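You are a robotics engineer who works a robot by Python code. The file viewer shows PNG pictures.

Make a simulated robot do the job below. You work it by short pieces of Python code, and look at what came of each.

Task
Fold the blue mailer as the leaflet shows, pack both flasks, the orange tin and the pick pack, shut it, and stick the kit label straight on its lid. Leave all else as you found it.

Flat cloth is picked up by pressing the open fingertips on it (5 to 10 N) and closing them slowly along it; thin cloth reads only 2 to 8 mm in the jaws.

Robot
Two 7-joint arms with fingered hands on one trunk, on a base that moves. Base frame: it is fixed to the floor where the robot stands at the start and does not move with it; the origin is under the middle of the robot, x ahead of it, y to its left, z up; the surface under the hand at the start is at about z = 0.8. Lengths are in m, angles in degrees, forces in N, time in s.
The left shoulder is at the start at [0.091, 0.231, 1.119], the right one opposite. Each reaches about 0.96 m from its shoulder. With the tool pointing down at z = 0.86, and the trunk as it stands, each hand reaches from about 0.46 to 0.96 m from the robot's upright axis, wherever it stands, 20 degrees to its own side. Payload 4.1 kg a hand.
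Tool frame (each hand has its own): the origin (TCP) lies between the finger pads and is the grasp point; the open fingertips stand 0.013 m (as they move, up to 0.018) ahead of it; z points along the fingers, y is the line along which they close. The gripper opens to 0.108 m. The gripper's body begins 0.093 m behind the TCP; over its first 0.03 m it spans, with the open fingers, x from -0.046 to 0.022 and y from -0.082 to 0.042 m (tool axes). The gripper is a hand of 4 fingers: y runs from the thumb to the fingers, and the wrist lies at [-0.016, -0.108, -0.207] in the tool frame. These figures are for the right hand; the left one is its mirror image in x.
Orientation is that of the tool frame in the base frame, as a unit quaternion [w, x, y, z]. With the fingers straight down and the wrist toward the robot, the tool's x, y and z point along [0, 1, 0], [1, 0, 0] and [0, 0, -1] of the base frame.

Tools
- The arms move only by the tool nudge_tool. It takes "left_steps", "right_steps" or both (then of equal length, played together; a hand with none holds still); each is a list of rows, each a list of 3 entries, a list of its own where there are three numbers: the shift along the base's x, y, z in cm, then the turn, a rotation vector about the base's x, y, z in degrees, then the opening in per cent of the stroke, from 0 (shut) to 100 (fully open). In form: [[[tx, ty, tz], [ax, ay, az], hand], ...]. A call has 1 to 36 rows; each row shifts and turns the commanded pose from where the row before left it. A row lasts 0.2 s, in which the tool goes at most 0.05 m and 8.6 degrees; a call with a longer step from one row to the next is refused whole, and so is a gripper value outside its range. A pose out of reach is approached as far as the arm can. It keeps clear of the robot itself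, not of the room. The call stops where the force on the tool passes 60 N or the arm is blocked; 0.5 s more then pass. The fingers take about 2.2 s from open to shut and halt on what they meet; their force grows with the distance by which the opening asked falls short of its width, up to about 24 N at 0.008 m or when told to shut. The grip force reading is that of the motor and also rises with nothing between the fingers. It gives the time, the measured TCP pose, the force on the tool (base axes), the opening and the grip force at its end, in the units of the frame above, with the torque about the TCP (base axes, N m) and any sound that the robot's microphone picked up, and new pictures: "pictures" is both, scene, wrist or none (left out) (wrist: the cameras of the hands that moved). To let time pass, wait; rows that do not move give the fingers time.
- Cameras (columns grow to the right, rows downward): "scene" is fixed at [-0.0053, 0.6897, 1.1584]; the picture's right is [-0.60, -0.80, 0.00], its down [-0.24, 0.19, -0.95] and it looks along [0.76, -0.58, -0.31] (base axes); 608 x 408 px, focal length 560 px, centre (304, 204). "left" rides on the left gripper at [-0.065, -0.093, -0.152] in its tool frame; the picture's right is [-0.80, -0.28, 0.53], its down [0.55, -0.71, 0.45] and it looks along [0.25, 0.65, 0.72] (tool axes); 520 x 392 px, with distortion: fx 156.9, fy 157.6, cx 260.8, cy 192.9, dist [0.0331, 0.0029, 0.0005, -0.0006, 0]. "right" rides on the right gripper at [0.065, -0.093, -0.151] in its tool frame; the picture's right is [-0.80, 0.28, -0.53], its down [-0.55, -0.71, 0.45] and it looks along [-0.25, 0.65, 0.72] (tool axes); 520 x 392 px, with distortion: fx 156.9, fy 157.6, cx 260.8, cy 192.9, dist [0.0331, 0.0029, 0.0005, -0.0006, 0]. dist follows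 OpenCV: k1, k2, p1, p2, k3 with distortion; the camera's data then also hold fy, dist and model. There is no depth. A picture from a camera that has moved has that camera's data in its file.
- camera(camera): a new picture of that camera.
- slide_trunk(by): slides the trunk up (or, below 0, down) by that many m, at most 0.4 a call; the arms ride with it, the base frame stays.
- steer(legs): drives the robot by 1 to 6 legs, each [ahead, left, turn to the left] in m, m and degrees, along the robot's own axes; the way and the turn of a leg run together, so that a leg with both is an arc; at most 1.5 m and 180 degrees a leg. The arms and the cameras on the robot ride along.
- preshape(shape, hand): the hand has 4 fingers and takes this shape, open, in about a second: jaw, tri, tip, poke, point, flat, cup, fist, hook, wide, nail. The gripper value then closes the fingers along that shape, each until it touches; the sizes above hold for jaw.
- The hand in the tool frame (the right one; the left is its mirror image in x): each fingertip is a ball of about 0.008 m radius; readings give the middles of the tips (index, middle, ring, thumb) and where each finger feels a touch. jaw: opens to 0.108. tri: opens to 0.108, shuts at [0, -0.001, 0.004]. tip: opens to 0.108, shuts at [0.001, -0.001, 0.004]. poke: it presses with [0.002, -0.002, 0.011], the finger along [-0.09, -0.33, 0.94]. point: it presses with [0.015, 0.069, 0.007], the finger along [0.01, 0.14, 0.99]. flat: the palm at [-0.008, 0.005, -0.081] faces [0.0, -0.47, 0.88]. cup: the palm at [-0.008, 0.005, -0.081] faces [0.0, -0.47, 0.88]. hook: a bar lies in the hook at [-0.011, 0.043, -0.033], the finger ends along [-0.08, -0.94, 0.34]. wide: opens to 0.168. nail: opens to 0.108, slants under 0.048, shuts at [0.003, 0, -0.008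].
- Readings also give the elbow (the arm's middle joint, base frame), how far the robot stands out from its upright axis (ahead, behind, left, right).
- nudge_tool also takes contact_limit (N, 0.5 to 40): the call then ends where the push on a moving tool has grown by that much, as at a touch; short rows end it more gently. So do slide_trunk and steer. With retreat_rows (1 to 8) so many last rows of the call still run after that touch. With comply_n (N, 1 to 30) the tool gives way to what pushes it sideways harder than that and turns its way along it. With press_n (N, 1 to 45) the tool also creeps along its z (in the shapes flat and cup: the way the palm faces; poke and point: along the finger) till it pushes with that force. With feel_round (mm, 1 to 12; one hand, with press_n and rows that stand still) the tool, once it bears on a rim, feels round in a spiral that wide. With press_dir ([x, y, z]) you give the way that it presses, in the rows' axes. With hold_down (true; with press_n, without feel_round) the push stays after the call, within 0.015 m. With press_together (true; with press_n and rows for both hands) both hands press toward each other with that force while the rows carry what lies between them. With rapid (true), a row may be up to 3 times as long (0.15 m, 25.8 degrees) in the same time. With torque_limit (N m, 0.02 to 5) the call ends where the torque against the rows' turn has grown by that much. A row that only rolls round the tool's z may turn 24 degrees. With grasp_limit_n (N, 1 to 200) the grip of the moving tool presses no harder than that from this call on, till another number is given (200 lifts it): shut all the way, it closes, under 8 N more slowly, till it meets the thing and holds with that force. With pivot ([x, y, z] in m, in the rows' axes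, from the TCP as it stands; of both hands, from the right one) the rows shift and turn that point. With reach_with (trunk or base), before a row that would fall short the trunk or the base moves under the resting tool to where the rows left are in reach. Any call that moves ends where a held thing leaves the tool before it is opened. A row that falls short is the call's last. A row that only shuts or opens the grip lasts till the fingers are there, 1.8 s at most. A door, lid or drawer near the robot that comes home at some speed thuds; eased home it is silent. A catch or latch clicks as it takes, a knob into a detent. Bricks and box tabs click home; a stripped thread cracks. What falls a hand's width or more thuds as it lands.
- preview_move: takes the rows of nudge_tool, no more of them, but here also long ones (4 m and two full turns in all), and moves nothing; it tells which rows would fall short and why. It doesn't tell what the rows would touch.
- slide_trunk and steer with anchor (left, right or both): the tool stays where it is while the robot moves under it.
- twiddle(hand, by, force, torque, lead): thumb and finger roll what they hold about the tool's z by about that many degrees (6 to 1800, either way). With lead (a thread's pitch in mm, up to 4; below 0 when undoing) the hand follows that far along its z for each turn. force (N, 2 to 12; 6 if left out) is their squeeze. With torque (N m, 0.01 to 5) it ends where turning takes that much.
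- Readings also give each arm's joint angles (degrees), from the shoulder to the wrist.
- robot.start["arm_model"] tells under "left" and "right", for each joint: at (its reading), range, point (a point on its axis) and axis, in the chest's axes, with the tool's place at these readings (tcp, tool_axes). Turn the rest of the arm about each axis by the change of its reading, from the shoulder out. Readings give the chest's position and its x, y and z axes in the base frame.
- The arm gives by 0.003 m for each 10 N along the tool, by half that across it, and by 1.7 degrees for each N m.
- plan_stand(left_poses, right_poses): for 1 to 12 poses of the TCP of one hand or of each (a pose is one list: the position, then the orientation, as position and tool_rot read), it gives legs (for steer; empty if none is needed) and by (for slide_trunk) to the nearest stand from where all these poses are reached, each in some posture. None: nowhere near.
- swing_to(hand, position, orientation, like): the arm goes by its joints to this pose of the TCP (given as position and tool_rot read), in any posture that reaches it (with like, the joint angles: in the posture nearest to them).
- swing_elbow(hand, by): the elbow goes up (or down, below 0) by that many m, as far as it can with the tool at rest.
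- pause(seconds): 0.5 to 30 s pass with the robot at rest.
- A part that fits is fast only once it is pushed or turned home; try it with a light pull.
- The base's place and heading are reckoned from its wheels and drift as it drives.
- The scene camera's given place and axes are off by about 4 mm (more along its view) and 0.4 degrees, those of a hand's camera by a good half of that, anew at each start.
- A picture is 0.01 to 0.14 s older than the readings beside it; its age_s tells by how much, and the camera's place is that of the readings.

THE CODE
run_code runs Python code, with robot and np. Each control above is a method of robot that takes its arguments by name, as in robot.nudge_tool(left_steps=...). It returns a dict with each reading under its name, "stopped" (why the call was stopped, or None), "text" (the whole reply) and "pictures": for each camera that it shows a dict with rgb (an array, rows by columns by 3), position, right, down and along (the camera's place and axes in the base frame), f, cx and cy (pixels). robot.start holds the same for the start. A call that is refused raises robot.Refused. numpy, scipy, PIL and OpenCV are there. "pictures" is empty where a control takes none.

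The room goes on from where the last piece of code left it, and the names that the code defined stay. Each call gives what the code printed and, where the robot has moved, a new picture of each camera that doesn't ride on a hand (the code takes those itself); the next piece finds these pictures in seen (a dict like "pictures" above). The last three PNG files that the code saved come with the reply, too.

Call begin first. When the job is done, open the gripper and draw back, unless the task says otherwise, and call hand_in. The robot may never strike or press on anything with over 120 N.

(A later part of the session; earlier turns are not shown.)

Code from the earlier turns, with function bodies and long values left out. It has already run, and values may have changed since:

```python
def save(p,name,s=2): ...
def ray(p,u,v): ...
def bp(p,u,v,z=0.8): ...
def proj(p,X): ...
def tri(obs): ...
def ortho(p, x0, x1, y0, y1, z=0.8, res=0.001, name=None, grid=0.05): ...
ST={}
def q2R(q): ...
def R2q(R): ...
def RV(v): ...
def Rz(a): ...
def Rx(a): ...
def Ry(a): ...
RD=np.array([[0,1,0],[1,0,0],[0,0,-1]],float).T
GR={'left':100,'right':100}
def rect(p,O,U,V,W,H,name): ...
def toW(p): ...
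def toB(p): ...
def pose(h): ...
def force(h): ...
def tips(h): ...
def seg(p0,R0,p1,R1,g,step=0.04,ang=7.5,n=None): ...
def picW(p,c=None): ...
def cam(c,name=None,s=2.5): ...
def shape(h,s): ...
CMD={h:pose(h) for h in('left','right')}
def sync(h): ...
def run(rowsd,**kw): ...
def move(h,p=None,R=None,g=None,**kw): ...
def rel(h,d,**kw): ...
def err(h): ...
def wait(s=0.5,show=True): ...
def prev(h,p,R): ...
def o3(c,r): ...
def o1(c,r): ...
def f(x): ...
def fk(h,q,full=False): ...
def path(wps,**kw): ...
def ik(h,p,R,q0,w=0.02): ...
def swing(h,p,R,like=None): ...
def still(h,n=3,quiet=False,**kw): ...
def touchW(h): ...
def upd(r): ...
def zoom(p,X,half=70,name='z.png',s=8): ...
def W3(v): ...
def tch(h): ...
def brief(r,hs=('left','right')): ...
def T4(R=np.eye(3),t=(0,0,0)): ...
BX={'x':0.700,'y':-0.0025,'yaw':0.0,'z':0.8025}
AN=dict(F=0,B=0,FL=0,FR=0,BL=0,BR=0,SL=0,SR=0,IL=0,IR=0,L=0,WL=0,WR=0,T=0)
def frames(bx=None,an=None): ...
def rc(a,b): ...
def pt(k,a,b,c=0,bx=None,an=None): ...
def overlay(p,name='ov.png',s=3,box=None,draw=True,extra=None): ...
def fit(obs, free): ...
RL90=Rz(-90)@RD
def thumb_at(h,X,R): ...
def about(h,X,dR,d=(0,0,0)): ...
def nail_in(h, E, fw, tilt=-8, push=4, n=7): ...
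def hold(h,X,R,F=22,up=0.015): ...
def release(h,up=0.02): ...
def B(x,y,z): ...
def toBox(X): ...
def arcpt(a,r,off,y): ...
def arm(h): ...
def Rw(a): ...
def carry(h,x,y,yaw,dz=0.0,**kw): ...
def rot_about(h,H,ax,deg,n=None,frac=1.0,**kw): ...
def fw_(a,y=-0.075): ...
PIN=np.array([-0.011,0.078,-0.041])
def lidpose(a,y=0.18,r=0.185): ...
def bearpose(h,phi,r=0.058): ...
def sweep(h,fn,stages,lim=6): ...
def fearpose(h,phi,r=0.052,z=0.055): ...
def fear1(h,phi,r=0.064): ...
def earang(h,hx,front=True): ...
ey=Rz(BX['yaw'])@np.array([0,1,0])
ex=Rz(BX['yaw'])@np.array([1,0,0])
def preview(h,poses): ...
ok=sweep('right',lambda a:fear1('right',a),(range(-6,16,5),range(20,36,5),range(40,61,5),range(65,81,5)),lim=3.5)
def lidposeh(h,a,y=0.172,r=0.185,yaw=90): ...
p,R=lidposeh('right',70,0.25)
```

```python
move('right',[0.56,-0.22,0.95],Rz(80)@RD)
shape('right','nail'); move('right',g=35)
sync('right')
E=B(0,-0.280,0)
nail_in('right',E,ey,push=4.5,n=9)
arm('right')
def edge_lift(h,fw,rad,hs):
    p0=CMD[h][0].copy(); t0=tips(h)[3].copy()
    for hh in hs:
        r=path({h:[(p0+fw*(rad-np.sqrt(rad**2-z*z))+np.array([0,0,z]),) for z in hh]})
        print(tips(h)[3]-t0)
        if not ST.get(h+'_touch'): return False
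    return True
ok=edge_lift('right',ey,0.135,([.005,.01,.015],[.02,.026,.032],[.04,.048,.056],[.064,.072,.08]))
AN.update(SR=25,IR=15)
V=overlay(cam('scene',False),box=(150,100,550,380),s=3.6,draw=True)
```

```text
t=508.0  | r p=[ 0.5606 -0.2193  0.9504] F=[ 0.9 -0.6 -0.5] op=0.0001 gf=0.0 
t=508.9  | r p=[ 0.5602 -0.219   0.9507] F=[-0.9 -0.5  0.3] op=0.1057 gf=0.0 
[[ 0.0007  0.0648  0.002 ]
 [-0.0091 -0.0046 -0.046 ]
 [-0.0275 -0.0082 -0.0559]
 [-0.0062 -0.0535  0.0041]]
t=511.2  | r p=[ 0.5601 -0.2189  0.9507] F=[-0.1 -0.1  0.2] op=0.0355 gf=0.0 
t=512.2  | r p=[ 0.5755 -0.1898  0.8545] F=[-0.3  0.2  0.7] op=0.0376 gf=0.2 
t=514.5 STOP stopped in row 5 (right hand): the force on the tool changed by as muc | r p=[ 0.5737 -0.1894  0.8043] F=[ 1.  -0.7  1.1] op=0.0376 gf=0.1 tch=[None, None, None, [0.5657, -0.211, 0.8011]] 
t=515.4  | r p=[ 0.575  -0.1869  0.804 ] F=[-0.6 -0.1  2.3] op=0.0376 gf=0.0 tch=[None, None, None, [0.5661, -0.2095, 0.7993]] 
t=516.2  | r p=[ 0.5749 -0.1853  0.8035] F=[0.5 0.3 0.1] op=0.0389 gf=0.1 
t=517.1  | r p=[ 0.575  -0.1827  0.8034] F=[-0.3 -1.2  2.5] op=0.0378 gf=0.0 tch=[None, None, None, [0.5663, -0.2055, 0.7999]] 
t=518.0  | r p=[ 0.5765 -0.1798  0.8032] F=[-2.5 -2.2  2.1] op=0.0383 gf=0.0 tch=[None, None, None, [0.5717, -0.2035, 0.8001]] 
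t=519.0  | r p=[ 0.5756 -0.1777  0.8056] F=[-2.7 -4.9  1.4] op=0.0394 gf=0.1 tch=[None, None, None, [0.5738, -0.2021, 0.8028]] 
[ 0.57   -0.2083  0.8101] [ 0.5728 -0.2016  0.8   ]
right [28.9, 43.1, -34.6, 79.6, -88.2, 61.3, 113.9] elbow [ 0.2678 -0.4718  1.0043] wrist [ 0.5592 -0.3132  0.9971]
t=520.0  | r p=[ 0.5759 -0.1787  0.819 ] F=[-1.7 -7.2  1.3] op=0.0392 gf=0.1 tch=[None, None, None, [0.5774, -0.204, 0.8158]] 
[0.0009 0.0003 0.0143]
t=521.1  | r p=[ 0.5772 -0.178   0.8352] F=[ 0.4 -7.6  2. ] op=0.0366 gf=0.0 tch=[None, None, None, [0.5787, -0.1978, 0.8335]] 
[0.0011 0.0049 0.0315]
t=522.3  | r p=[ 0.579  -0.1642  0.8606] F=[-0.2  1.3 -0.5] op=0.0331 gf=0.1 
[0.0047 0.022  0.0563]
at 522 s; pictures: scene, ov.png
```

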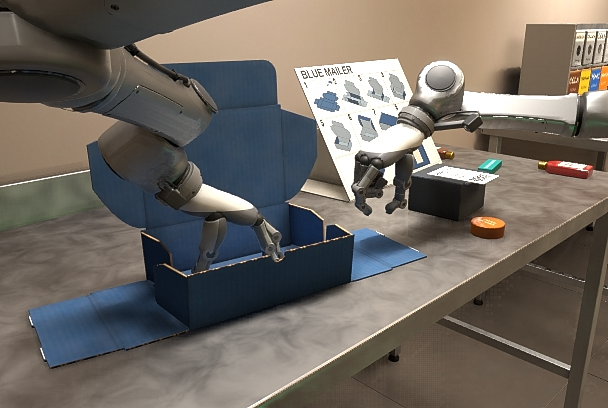

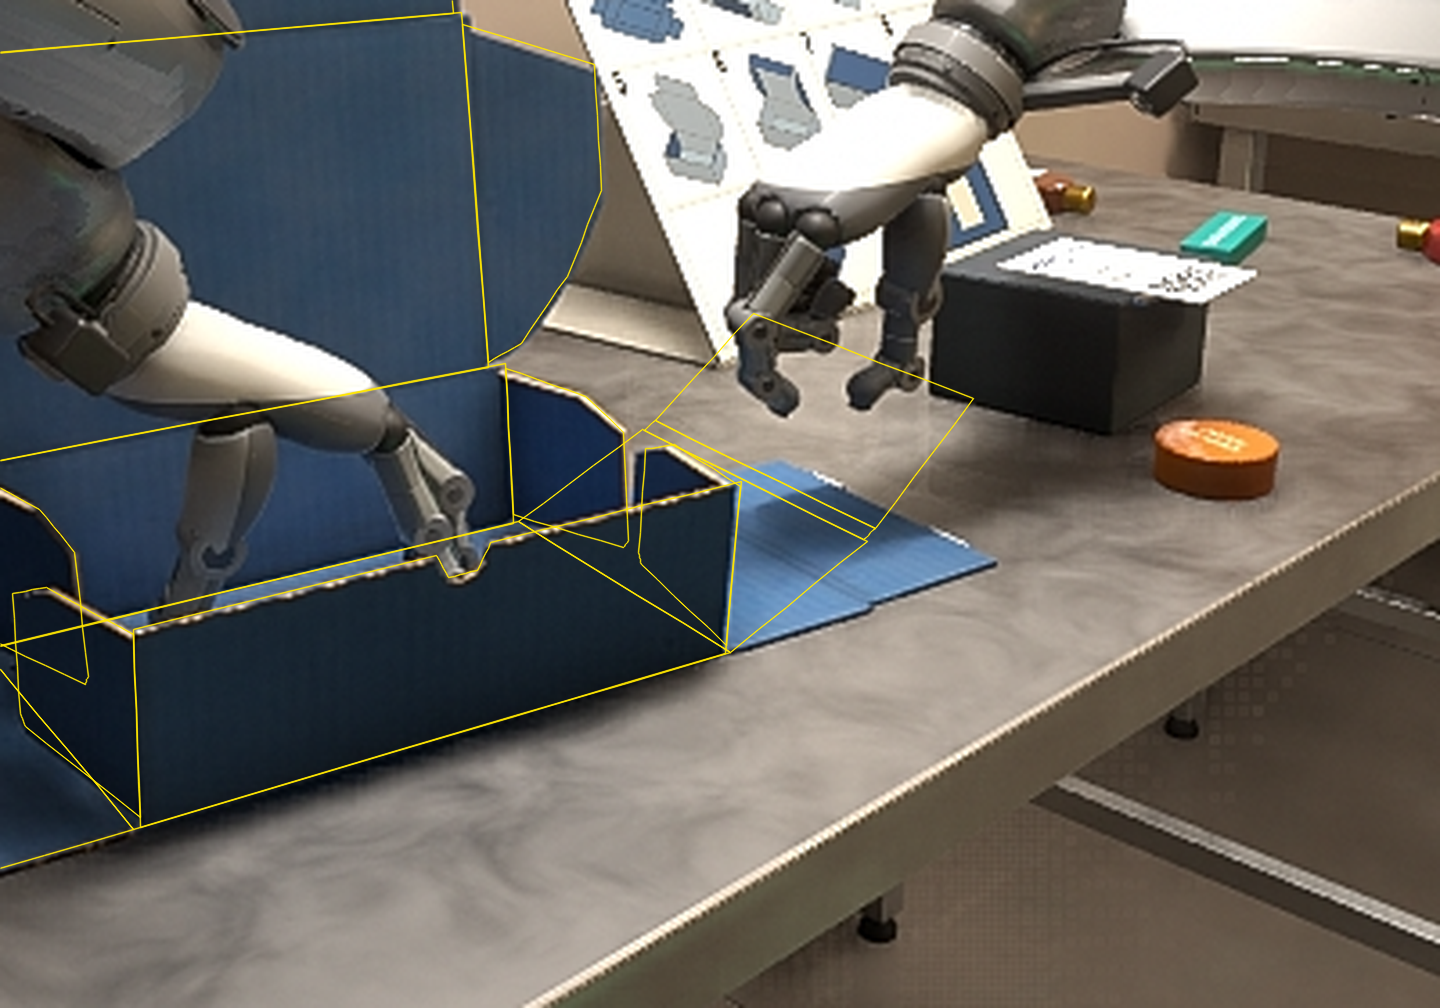

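```python
AN.update(SR=0,IR=0)
rel('right',-ey*0.03+[0,0,0.07]); sync('right')
shape('right','flat'); still('right',2,quiet=True)
release('left',0.11)
Rp=Rz(BX['yaw'])@Ry(-5)@RD
move('left',B(-0.088,0.045,0.14),Rp)
shape('left','tip'); move('left',g=40); print(np.array(ST['left_fingertips'])); sync('left')
move('left',B(-0.0865,0.045,0.058),Rp,contact_limit=4)
move('left',g=15); move('left',g=0)
print(np.array(ST['left_fingertips']))
MID=np.array([-0.0105,0.1148,-0.0204])
def flatp(h,X,tilt=-6,yaw=90):
    sg=1 if h=='left' else -1
    R=Rz(BX['yaw']-sg*yaw)@Ry(tilt)@RD; return np.array(X)-R@(MID*[-sg,1,1]),R
move('right',*flatp('right',B(-0.035,-0.31,0.04)))
arm('right'); print(tips('right'))
V=overlay(cam('scene',False),box=(0,0,550,408),s=2.7,draw=True)
```

```text
t=523.4  | r p=[ 0.5695 -0.1933  0.9297] F=[ 1.  -0.1  0.4] op=0.0378 gf=0.1 
t=524.3  | r p=[ 0.5694 -0.193   0.9296] F=[ 0.  -0.5  0.6] op=0.1036 gf=0.1 
[[ 0.0108  0.1022 -0.0248]
 [-0.0121  0.1071 -0.0133]
 [-0.0348  0.1011 -0.0212]
 [ 0.0121  0.0504 -0.0257]]
t=529.1  | l p=[0.5553 0.1369 0.9356] F=[-0.3  0.1 -0.2] op=0.1072 gf=0.0 
t=530.0  | l p=[0.5552 0.1369 0.9357] F=[-0.5 -0.7 -0.1] op=0.1039 gf=0.0 
[[-0.0003  0.0568  0.0043]
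 [ 0.0102 -0.0039 -0.0474]
 [ 0.0274 -0.008  -0.0573]
 [ 0.0073 -0.061   0.0021]]
t=532.2  | l p=[0.5553 0.1369 0.9356] F=[-0. -0.  0.] op=0.0394 gf=0.0 
[[-0.0001  0.0272  0.0037]
 [ 0.0101 -0.0036 -0.0513]
 [ 0.0255 -0.0072 -0.0601]
 [ 0.0019 -0.0279  0.003 ]]
t=535.7  | l p=[0.5555 0.1349 0.8572] F=[-0.5  1.1  1.2] op=0.0422 gf=0.1 
t=537.2  | l p=[0.5553 0.1347 0.8574] F=[ 0.   0.2 -0. ] op=0.0135 gf=0.0 
t=538.3  | l p=[0.5557 0.1349 0.8572] F=[ 0.2 -0.   0.1] op=0.0005 gf=23.9 tch=[[0.5563, 0.1301, 0.8523], None, None, [0.5539, 0.1341, 0.8535]] 
[[-0.0045  0.0056  0.0052]
 [ 0.0091 -0.004  -0.0532]
 [ 0.0268 -0.0073 -0.0619]
 [-0.0003 -0.0072  0.0026]]
t=540.6  | r p=[ 0.5    -0.3308  0.8058] F=[-0.1 -0.3 -0.7] op=0.0001 gf=0.0 
right [13.9, 58.7, -26.0, 85.8, -76.5, 64.7, 100.4] elbow [ 0.1689 -0.556   1.0398] wrist [ 0.485  -0.4611  1.0037]
[[ 0.5072 -0.2287  0.843 ]
 [ 0.5339 -0.2243  0.8388]
 [ 0.5549 -0.237   0.8429]
 [ 0.4964 -0.2793  0.8415]]
at 541 s; pictures: scene, ov.png
```

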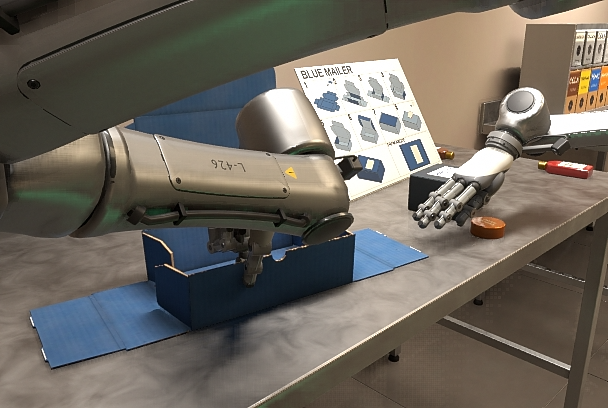

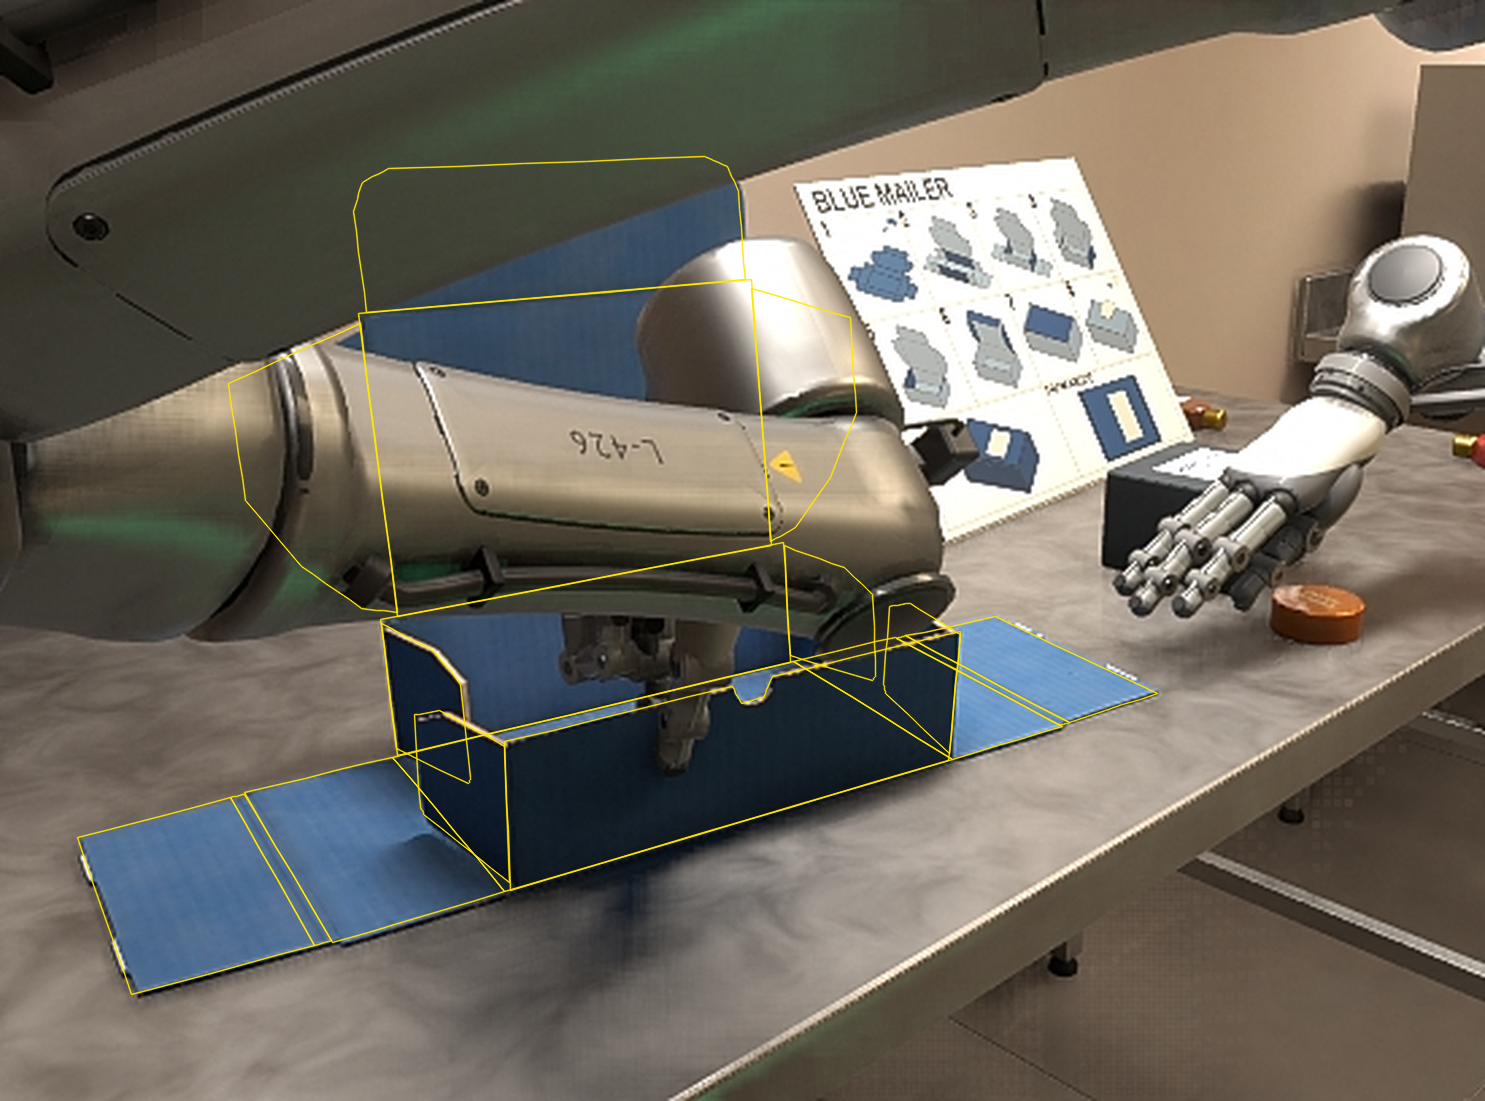

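```python
move('right',*flatp('right',B(-0.04,-0.305,0.035),tilt=0,yaw=98))
HB=B(0.081,0,0.0)
r=rot_about('left',HB,ey,13,n=6)
def setpitch(a):
    global BX0
    c=HB+RV(ey*a)@(np.array([BX0['x'],BX0['y'],BX0['z']])-HB); BX.update(x=c[0],y=c[1],z=c[2],pitch=a)
BX0=dict(BX); setpitch(13)
V=overlay(cam('scene',False),box=(0,100,550,408),s=2.7,draw=True)
Vr=overlay(cam('right',False),s=2.6,name='ovr.png')
BX.update(BX0)
```

```text
t=541.5  | r p=[ 0.5096 -0.3305  0.8142] F=[ 0.6 -0.4  0. ] op=0.0001 gf=0.0 
t=543.2  | l p=[0.5742 0.1313 0.8948] F=[ 0.9 -0.2 -0.2] op=0.0005 gf=24.2 tch=[[0.5731, 0.1295, 0.8907], None, None, [0.5711, 0.1306, 0.8919]]
at 543 s; pictures: scene, ov.png, ovr.png
```

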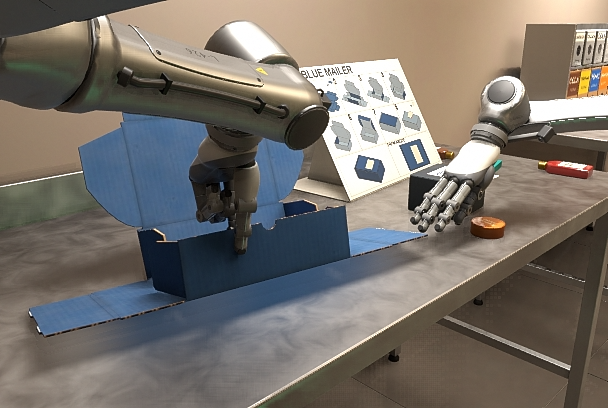

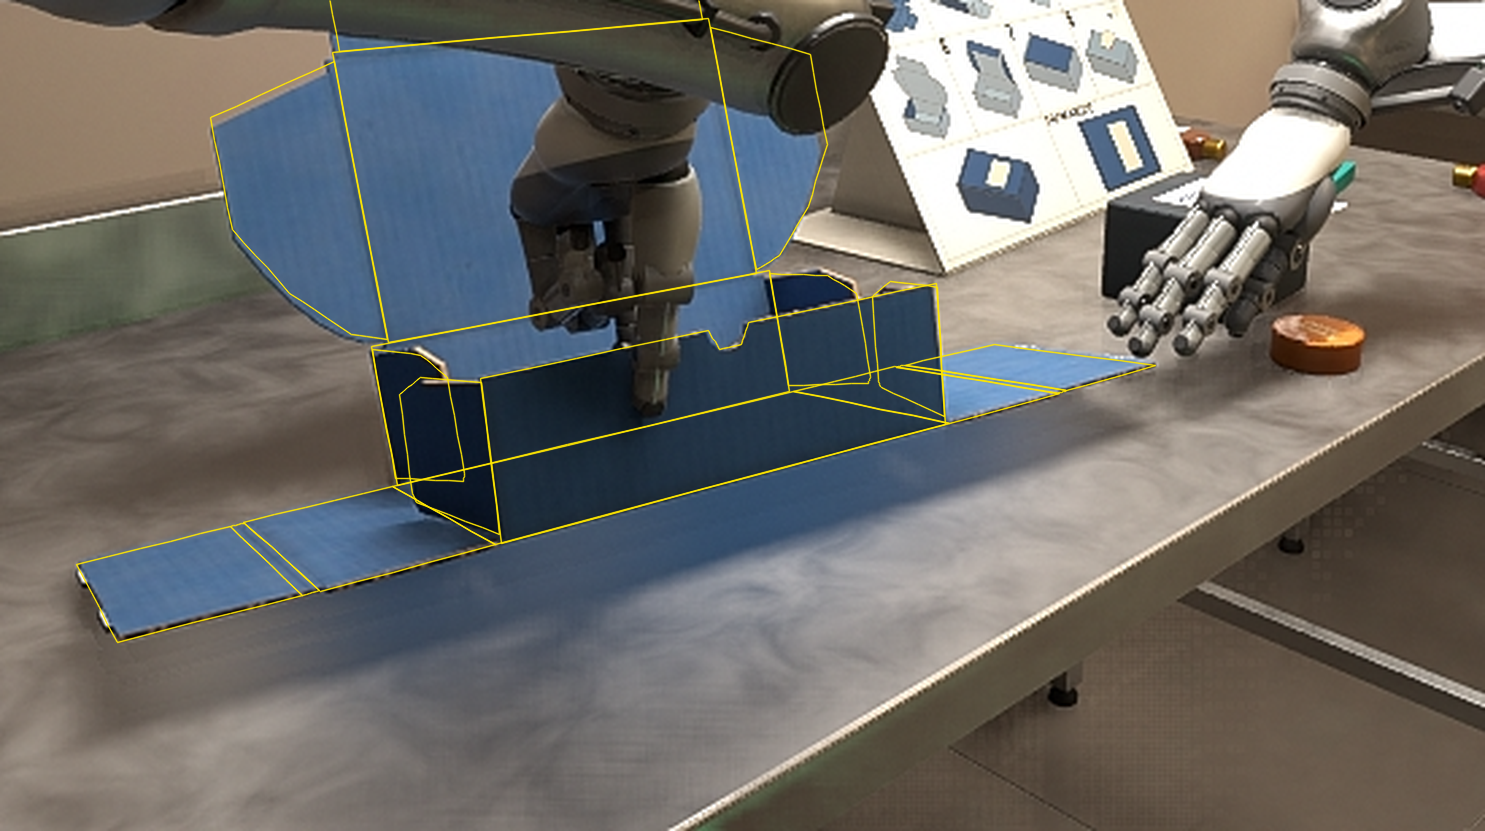

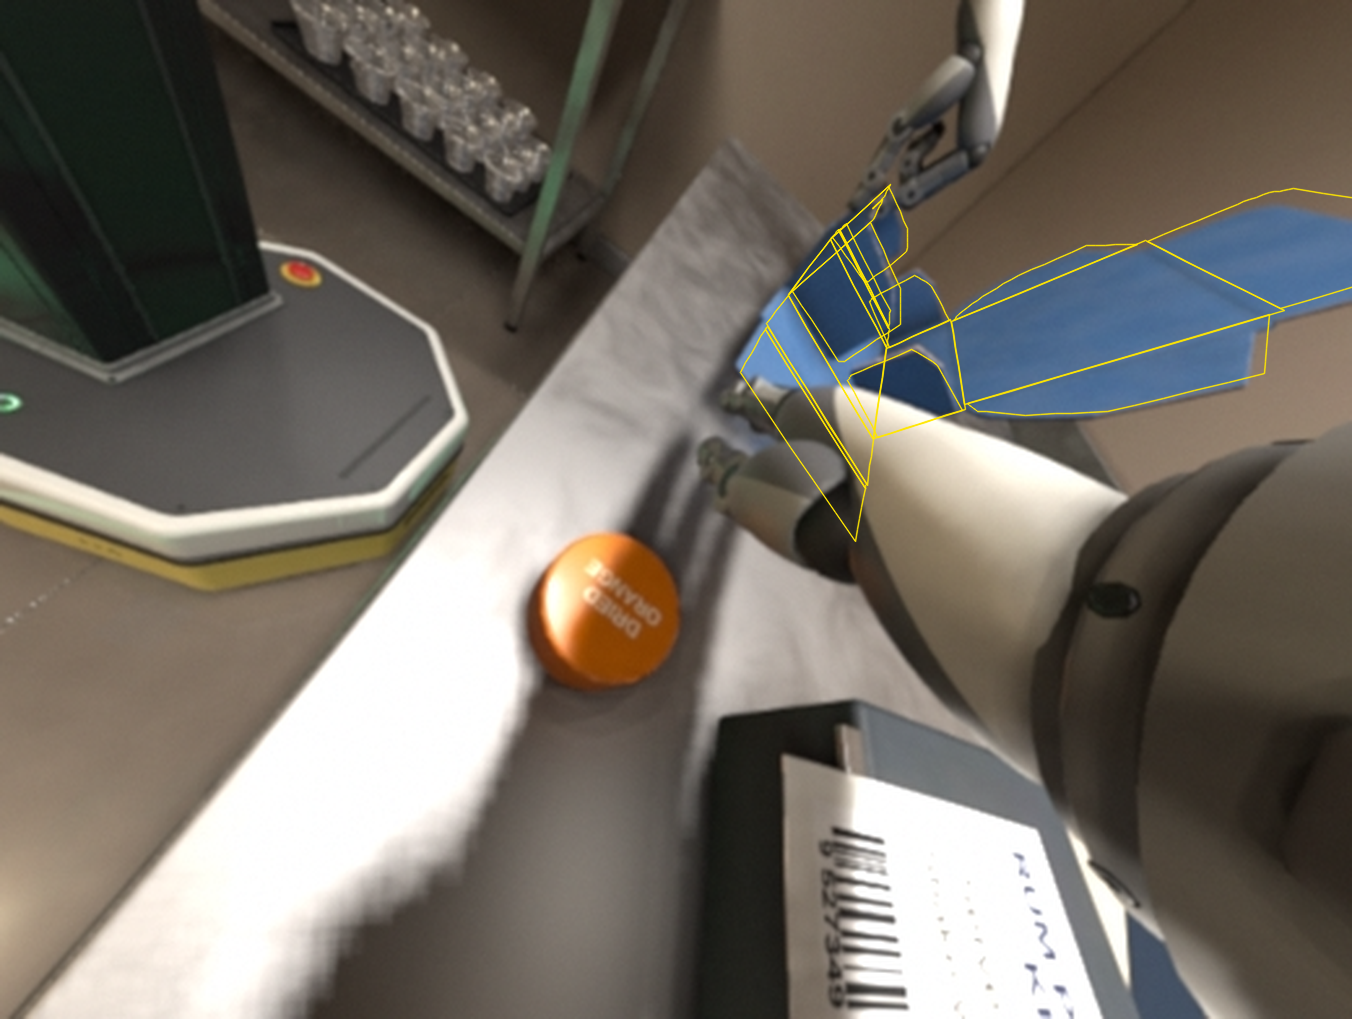

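```python
def sidep(h,th,r=0.136,x=-0.03,tilt=0,yaw=95):
    sg=1 if h=='left' else -1; t=np.radians(th)
    return flatp(h,B(x,sg*(0.1255+r*np.cos(t)+0.010*np.sin(t)),0.0015+r*np.sin(t)-0.010*np.cos(t)),tilt,yaw)
sync('right')
move('right',*flatp('right',B(-0.052,-0.297,0.0135),tilt=0,yaw=98),contact_limit=3)
move('right',*flatp('right',B(-0.052,-0.263,0.0135),tilt=0,yaw=98),contact_limit=3)
print([toBox(t) for t in tips('right')])
V=overlay(cam('scene',False),box=(250,130,550,330),s=4.5,draw=False,name='ov1.png')
r=rot_about('left',HB,ey,-13,n=6)
rel('left',[0,0,-0.0015])
V=overlay(cam('scene',False),box=(250,130,550,330),s=4.5,draw=False,name='ov2.png')
ok=sweep('right',lambda a:sidep('right',a,x=np.interp(a,[15,40],[-0.052,-0.03])),((12,15,18,21),range(24,41,4),range(44,65,4)),lim=4)
AN.update(SR=62,IR=5)
V=overlay(cam('scene',False),box=(0,0,550,408),s=2.7,draw=True)
```

```text
t=544.7  | r p=[ 0.5003 -0.3216  0.7932] F=[ 0.6  0.6 -0.1] op=0.0001 gf=0.0 
t=546.7 STOP stopped in row 1 (right hand): the force on the tool changed by as muc | r p=[ 0.5074 -0.2976  0.7913] F=[ 0.5 -1.9 -0.8] op=0.0001 gf=0.0 tch=[None, None, [0.5454, -0.2015, 0.8352], None] 
[array([-0.0717, -0.2856,  0.0177]), array([-0.0479, -0.272 ,  0.0116]), array([-0.0237, -0.2778,  0.0173]), array([-0.0649, -0.3368,  0.0216])]
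t=548.4  | l p=[0.5551 0.136  0.8575] F=[ 0.1 -0.1  0.3] op=0.0005 gf=24.2 tch=[[0.5556, 0.1343, 0.8535], None, None, [0.5531, 0.1353, 0.8542]] 
t=549.1  | l p=[0.5572 0.1359 0.8565] F=[ 0.4 -0.9  0.9] op=0.0005 gf=24.1 tch=[[0.5582, 0.1336, 0.8529], None, None, [0.555, 0.1353, 0.8534]] 
t=550.5  | r p=[ 0.506  -0.2782  0.8226] F=[ 0.9 -1.4 -0.2] op=0.0001 gf=0.0 tch=[None, None, [0.5544, -0.1833, 0.8658], None] 
t=552.0  | r p=[ 0.5274 -0.2628  0.8629] F=[ 0.2 -1.3 -0.5] op=0.0001 gf=0.1 tch=[None, None, [0.5719, -0.1575, 0.8947], None] 
t=553.7  | r p=[ 0.5349 -0.2194  0.9001] F=[-0.  -1.  -0.7] op=0.0001 gf=0.1 tch=[None, [0.5658, -0.1008, 0.9179], None, None]
at 554 s; pictures: scene, ov1.png, ov2.png, ov.png
```

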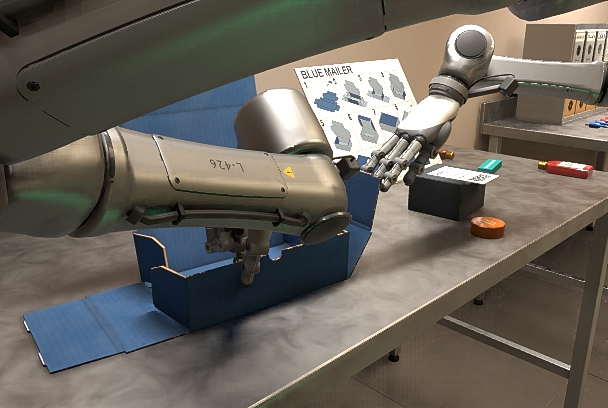

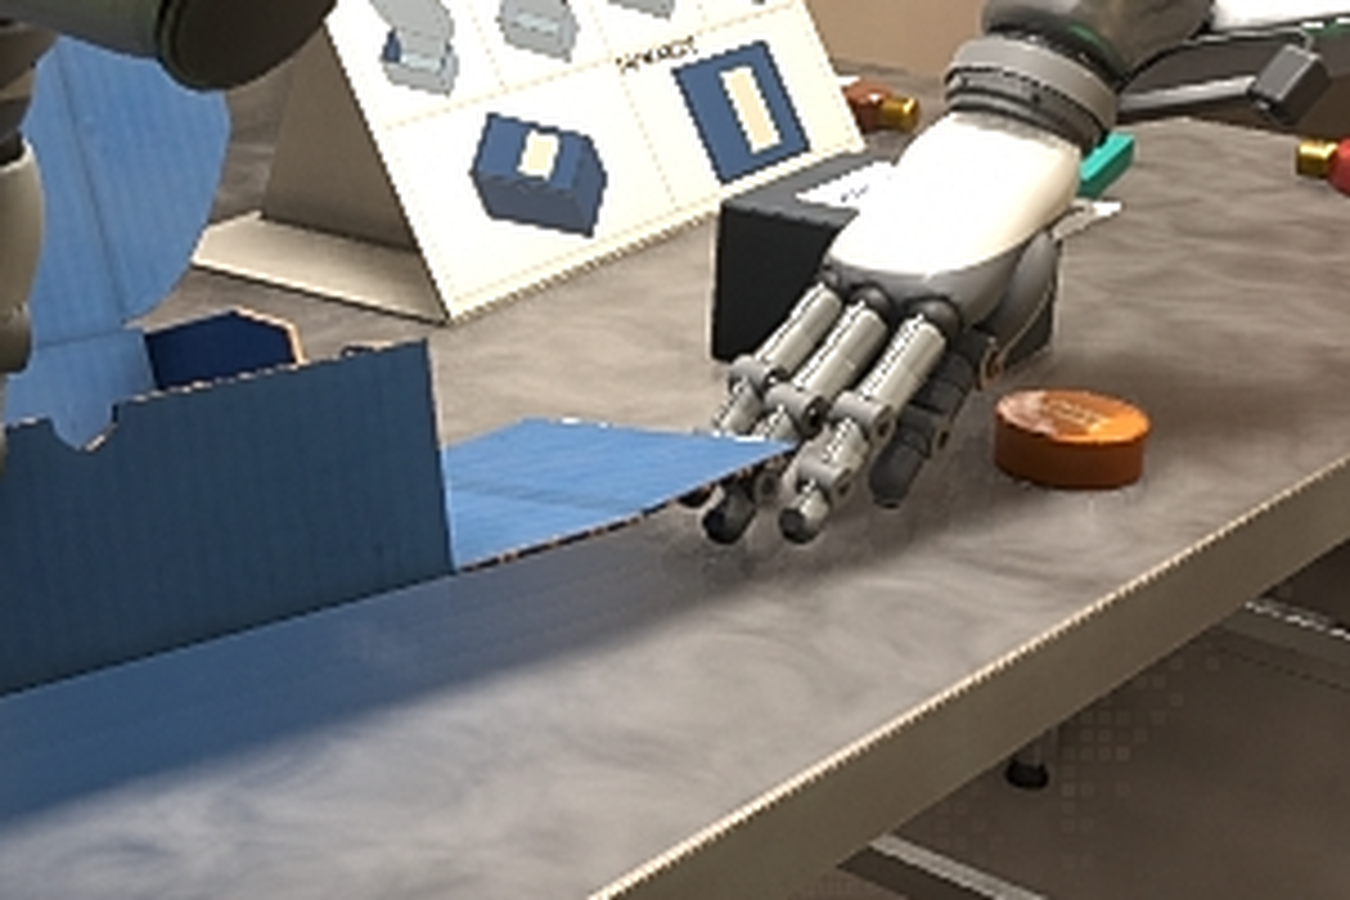

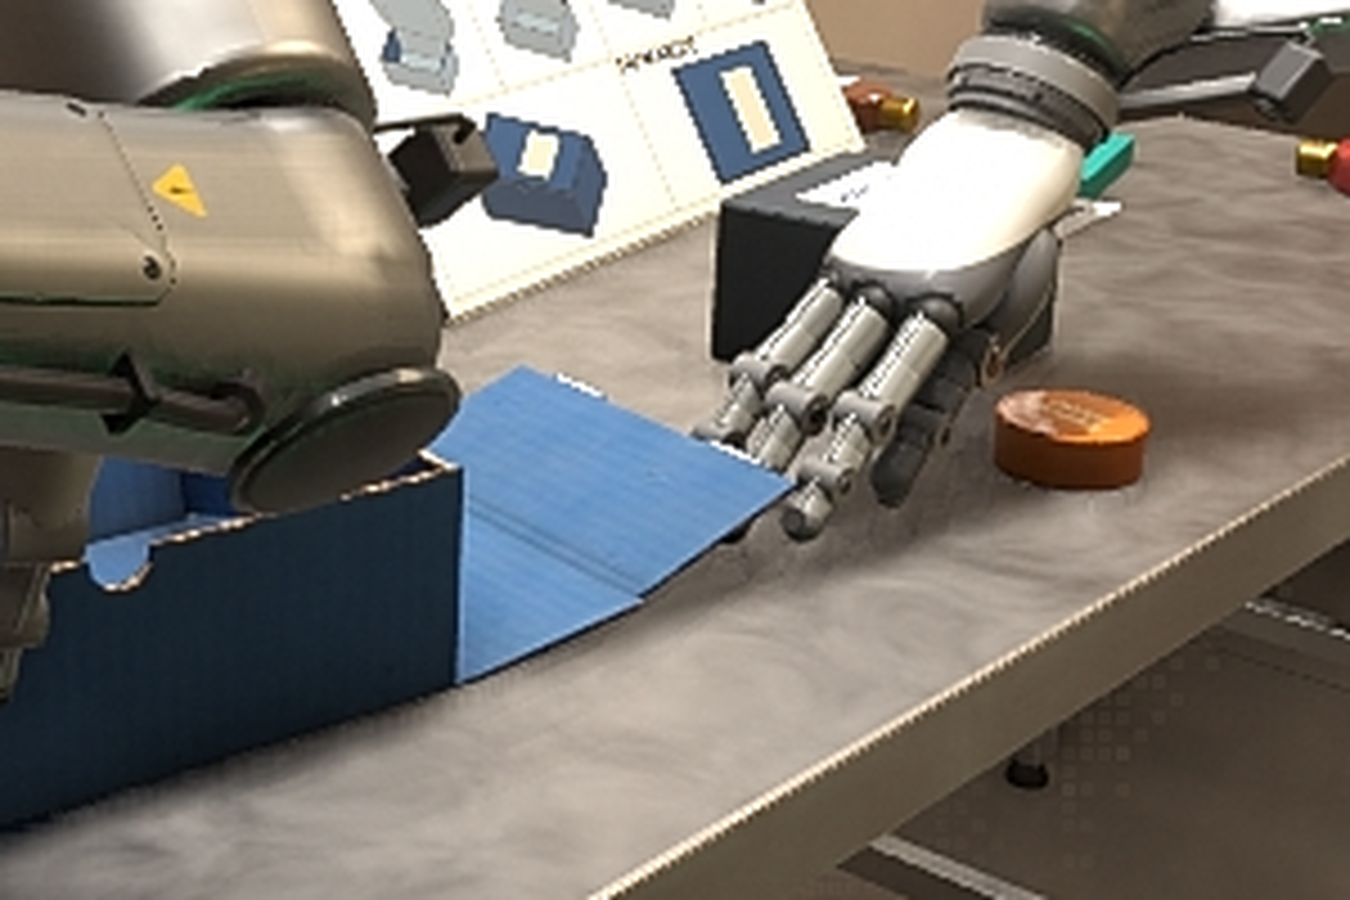

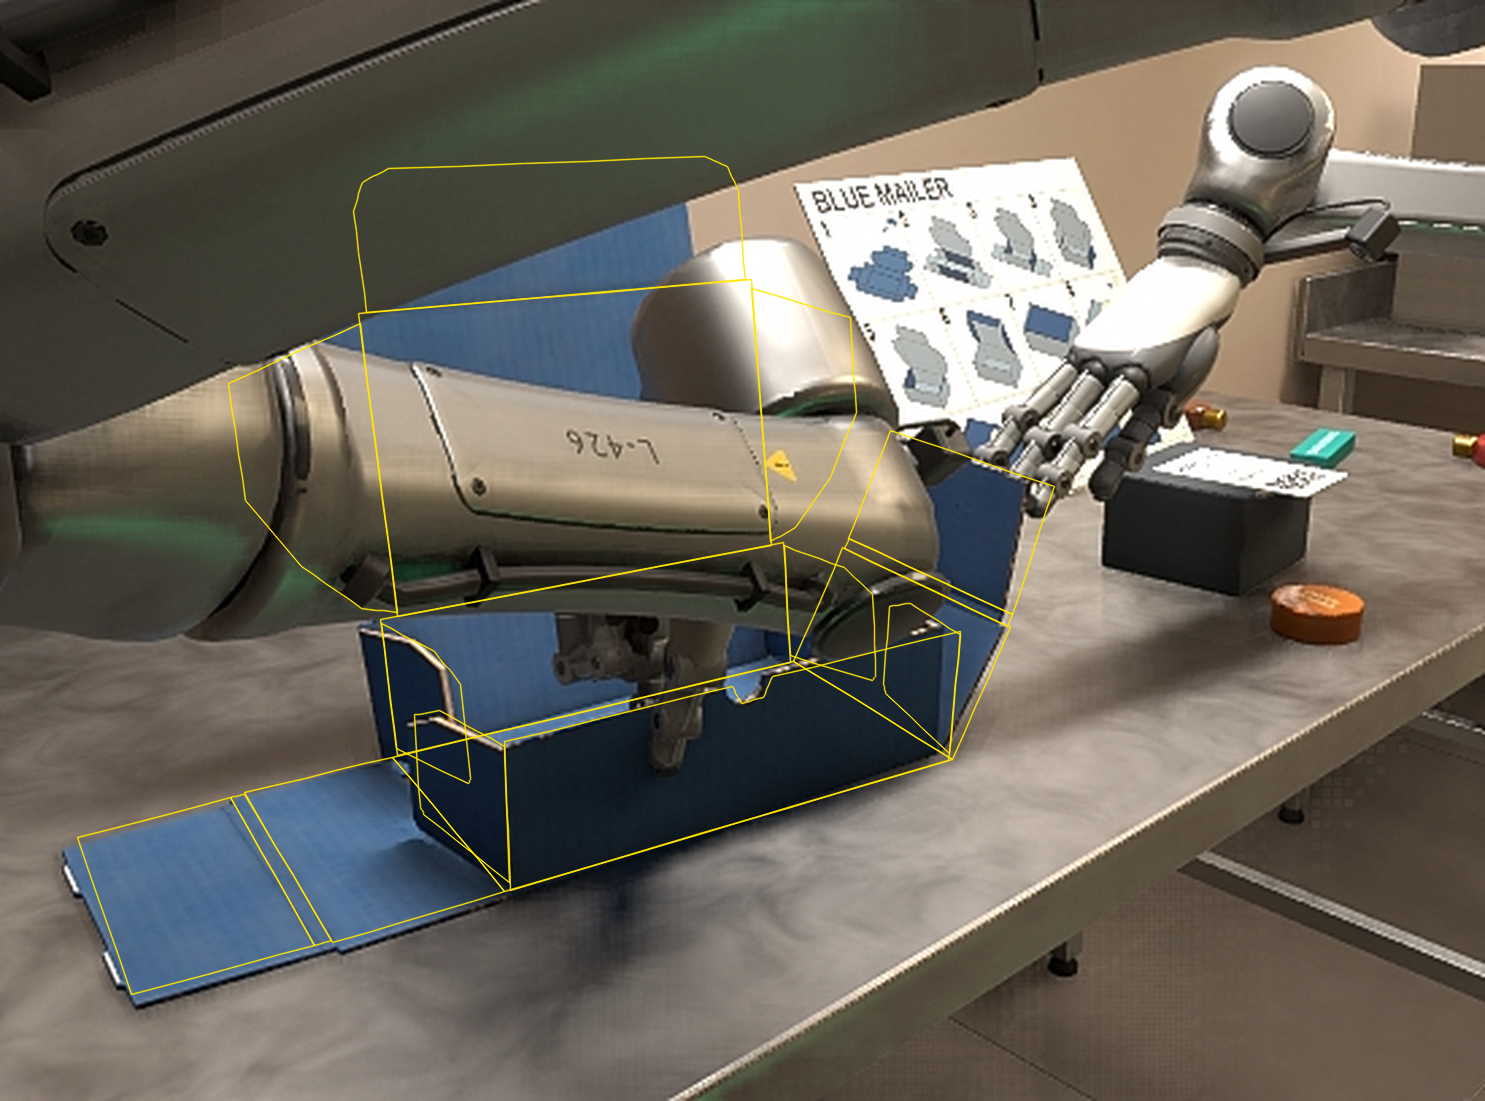

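```python
path({'right':[sidep('right',a) for a in (58,50,42,34,27)]})
rel('right',-ey*0.04+[0,0,0.0],quiet=True); rel('right',[0,0,0.08])
move('left',g=40); rel('left',[0,0,0.09]); 
shape('left','poke'); sync('left')
move('left',B(-0.02,0.05,0.15),Rz(BX['yaw'])@RL90)
AN.update(SR=33,IR=3)
V=overlay(cam('scene',False),box=(0,0,550,408),s=2.7,draw=True)
Vr=overlay(cam('right',False),s=2.6,name='ovr.png')
```

```text
t=555.2  | r p=[ 0.5224 -0.2757  0.8337] F=[-0.7  0.4 -0.1] op=0.0001 gf=0.1 
t=557.2  | r p=[ 0.516  -0.3168  0.9138] F=[-0.3  0.6 -0.6] op=0.0001 gf=0.0 
t=559.0  | l p=[0.5584 0.1353 0.8579] F=[ 0.1 -0.1  0.6] op=0.0423 gf=0.0 
t=560.1  | l p=[0.5561 0.1371 0.9491] F=[-0.6 -0.   0.7] op=0.0425 gf=0.1 
t=561.7  | l p=[0.5559 0.137  0.9492] F=[0.3 0.7 0.1] op=0.0000 gf=0.1 
[[-0.0017  0.0049  0.0054]
 [ 0.0106 -0.004  -0.045 ]
 [ 0.0269 -0.0081 -0.0553]
 [-0.0055 -0.0014 -0.0433]]
t=564.9  | l p=[0.6248 0.1236 0.947 ] F=[ 0.3 -0.   0.7] op=0.0000 gf=0.0
at 565 s; pictures: scene, ov.png, ovr.png
```

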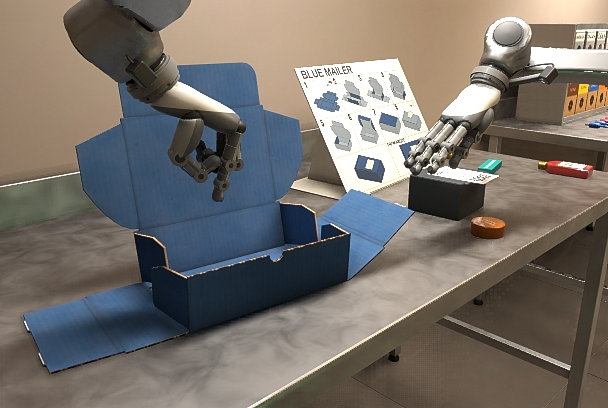

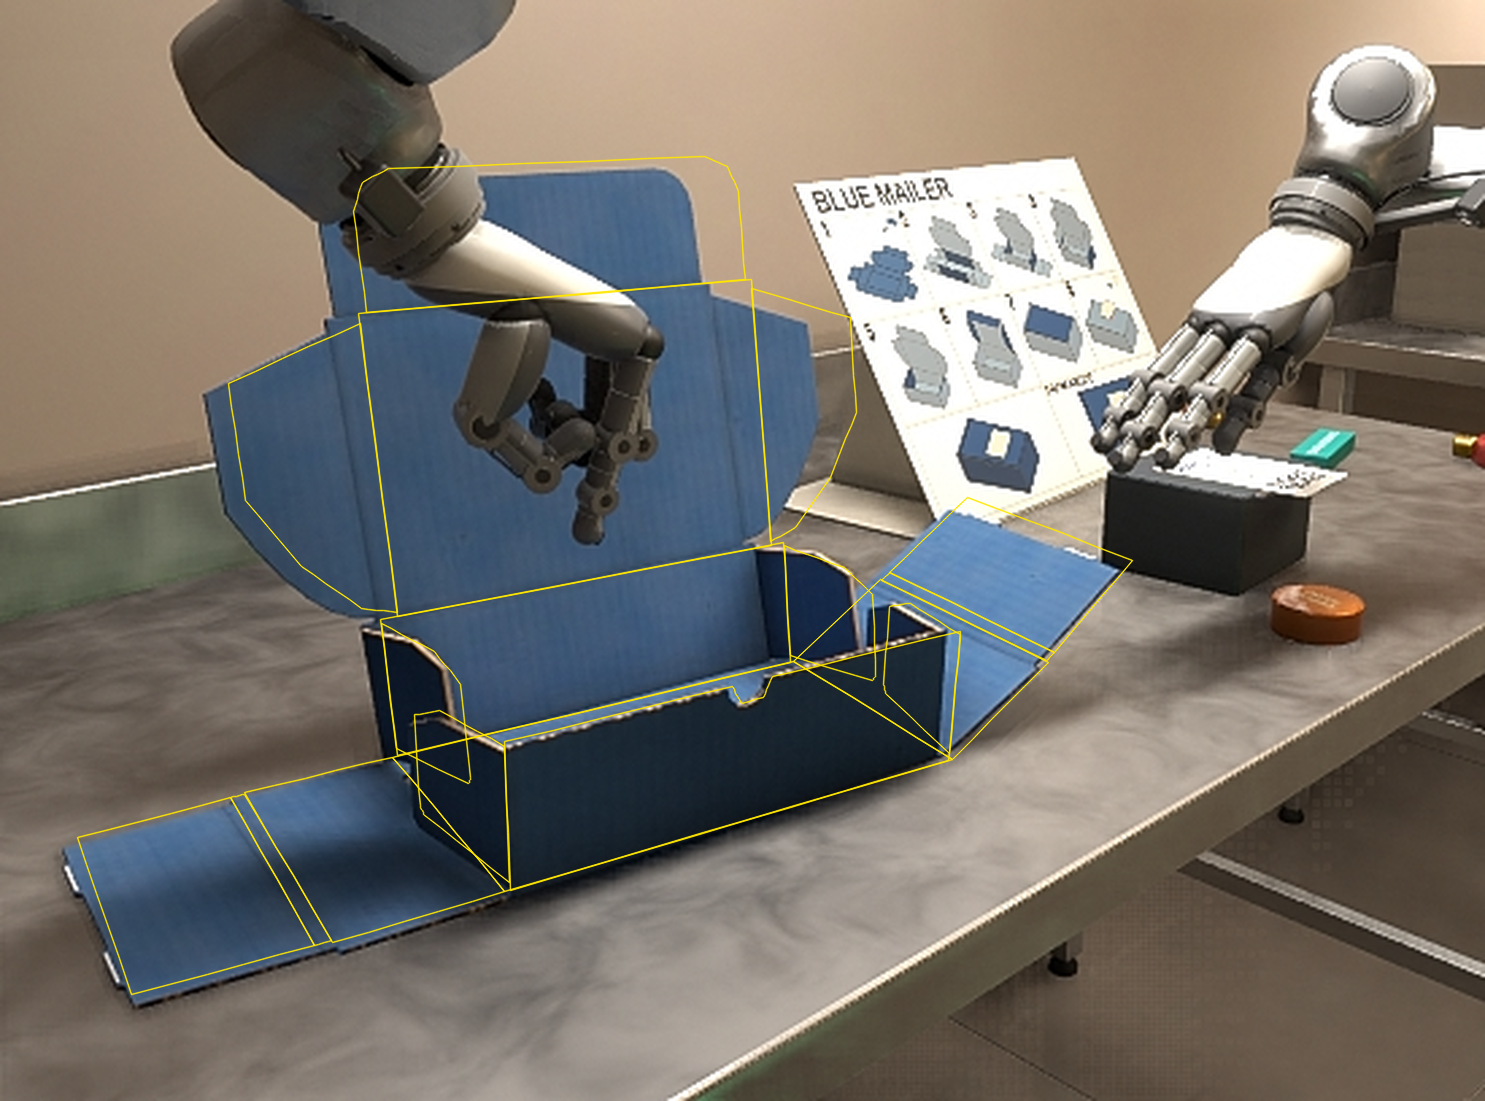

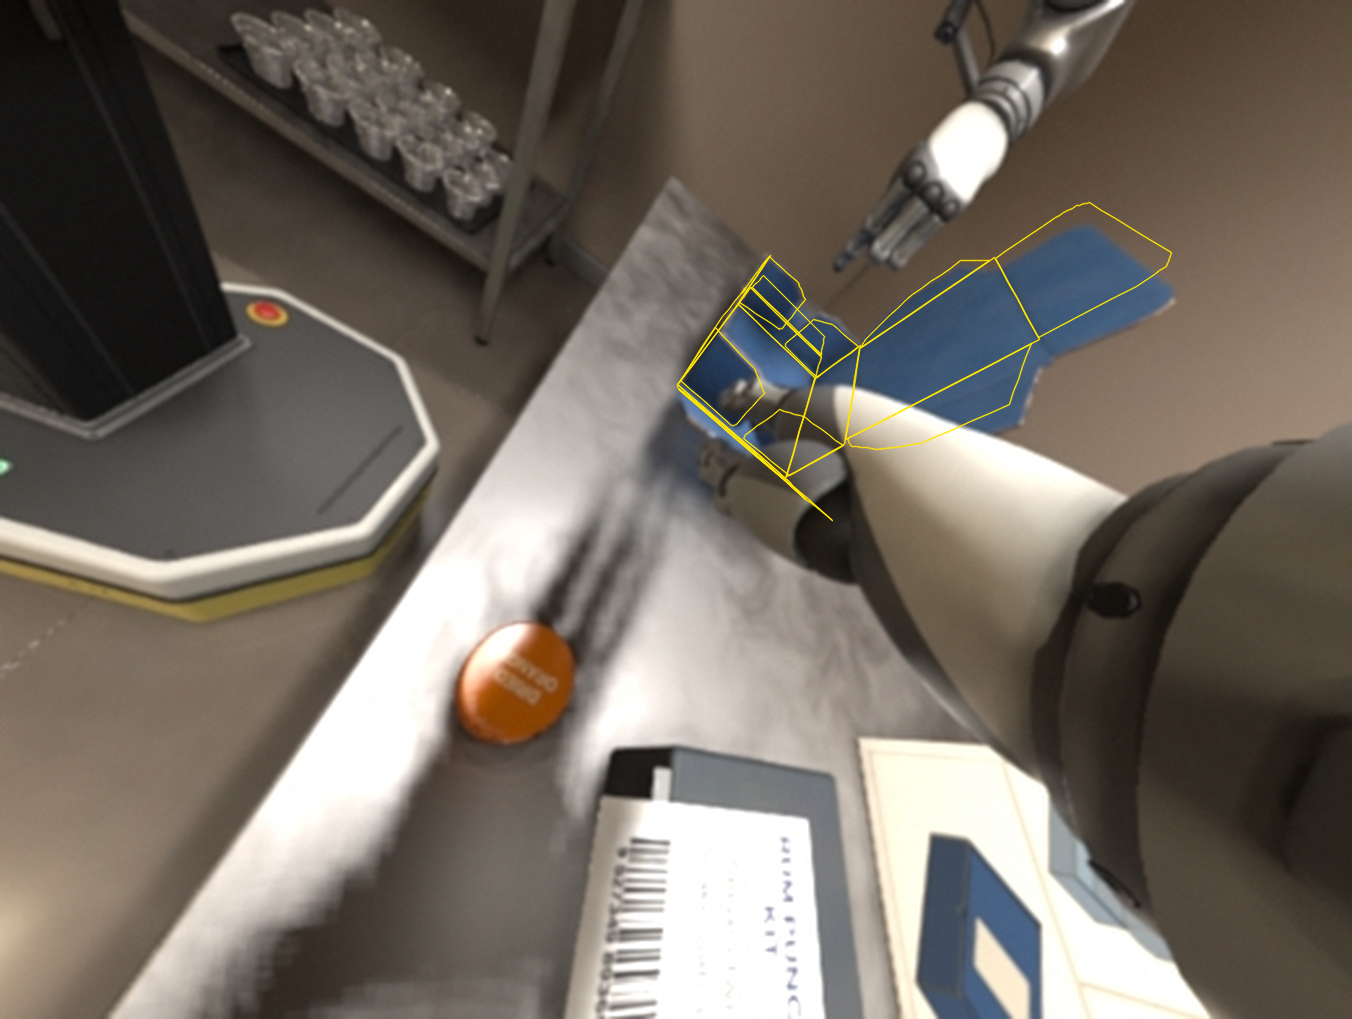

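```python
fit([(V,'IL',.071,.0755,137,1003),(V,'IL',.071,-.0755,63,848),(V,'IR',.071,-.0755,1119,571),(V,'IR',.071,.0755,948,511),(V,'SR',.0765,-.081,1038,663),(V,'B',.076,.123,363,629),(V,'B',.076,-.123,757,547),(V,'F',.076,-.123,503,748),(V,'F',.076,.123,945,631),(V,'L',.158,.114,325,320),(V,'L',.158,-.114,710,284),(V,'SL',.0765,.081,341,951)],['x','y','yaw','B','F','L','SR','IR'])
ey=Rz(BX['yaw'])@np.array([0,1,0]); ex=Rz(BX['yaw'])@np.array([1,0,0])
hold('left',B(-0.015,0.035,0),Rz(BX['yaw'])@RL90,16)
def nudge_back(h):
    sg=1 if h=='left' else -1
    p,R=lidposeh(h,72,0.25)
    move(h,p-ex*0.10,R,quiet=True)
    move(h,p,R,contact_limit=4,quiet=True)
    move(h,*lidposeh(h,72),contact_limit=4,quiet=True)
    sweep(h,lambda a:lidposeh(h,a),((76,80,84,88),(91,94,96)),lim=2.5)
    path({h:[lidposeh(h,a) for a in (92,86,80)]},quiet=True)
    move(h,*lidposeh(h,78,0.26),quiet=True)
nudge_back('right')
AN['B']=85
p,R=sidep('right',24,r=0.19,x=-0.01)
move('right',p+[0,0,0.09],R)
move('right',p,R,contact_limit=3)
move('right',*sidep('right',24,x=-0.01),contact_limit=3)
ok=sweep('right',lambda a:sidep('right',a,x=-0.01,r=np.interp(a,[40,70],[0.136,0.125])),(range(28,53,4),range(56,77,4),range(80,93,3)),lim=4)
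AN.update(SR=86,IR=12)
V=overlay(cam('scene',False),box=(0,0,550,408),s=2.7,draw=True)
Vl=overlay(cam('left',False),s=2.6,name='ovl.png')
```

```text
{'x': 636.1, 'y': 76.1, 'yaw': -9.1, 'B': 84.2, 'F': 84.8, 'L': -9.2, 'SR': 27.3, 'IR': 3.3} res [-0.8  1.9 -0.6  1.3 -0.1  0.2  0.4 -0.3 -0.8  0.4  0.5 -1.8  1.6 -2.3  1.4 -1.4  1.2 -2.   0.4 -0.7 -0.8 -0.9 -1.8 -0.3]
t=569.1  | l p=[0.6298 0.111  0.8155] F=[-3.6 -2.7 13.8] op=0.0000 gf=0.0 tch=[[0.6243, 0.108, 0.8037], None, None, None] 
t=582.0  | r p=[ 0.7047 -0.1796  0.9317] F=[ 0.5 -0.6  0.4] op=0.0001 gf=0.0 
t=583.2  | r p=[ 0.6784 -0.1733  0.9306] F=[ 0.8 -1.  -0.1] op=0.1036 gf=0.1 tch=[[0.6768, -0.0738, 0.9731], None, None, [0.6644, -0.1203, 0.9689]] 
t=587.9  | r p=[ 0.5575 -0.33    0.9375] F=[0.4 0.2 0.6] op=0.1036 gf=0.1 
t=592.1  | r p=[ 0.5577 -0.3315  0.8442] F=[-0.1 -0.1 -0.6] op=0.1036 gf=0.1 
t=594.8  | r p=[ 0.5657 -0.2837  0.8225] F=[ 0.   0.2 -0.3] op=0.1036 gf=0.0 
t=596.6  | r p=[ 0.5731 -0.2449  0.8775] F=[-0.7 -0.1  0.3] op=0.1036 gf=0.0 tch=[None, [0.598, -0.1282, 0.9034], None, None] 
t=599.0  | r p=[ 0.5797 -0.1983  0.8954] F=[-1.2 -1.2  0.7] op=0.1036 gf=0.1 tch=[None, [0.6042, -0.0769, 0.9152], None, None] 
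t=600.5  | r p=[ 0.5868 -0.1626  0.9041] F=[-0.5 -0.7  0.5] op=0.1036 gf=0.0 tch=[None, [0.6128, -0.0383, 0.9275], None, None]
at 601 s; pictures: scene, ov.png, ovl.png
```

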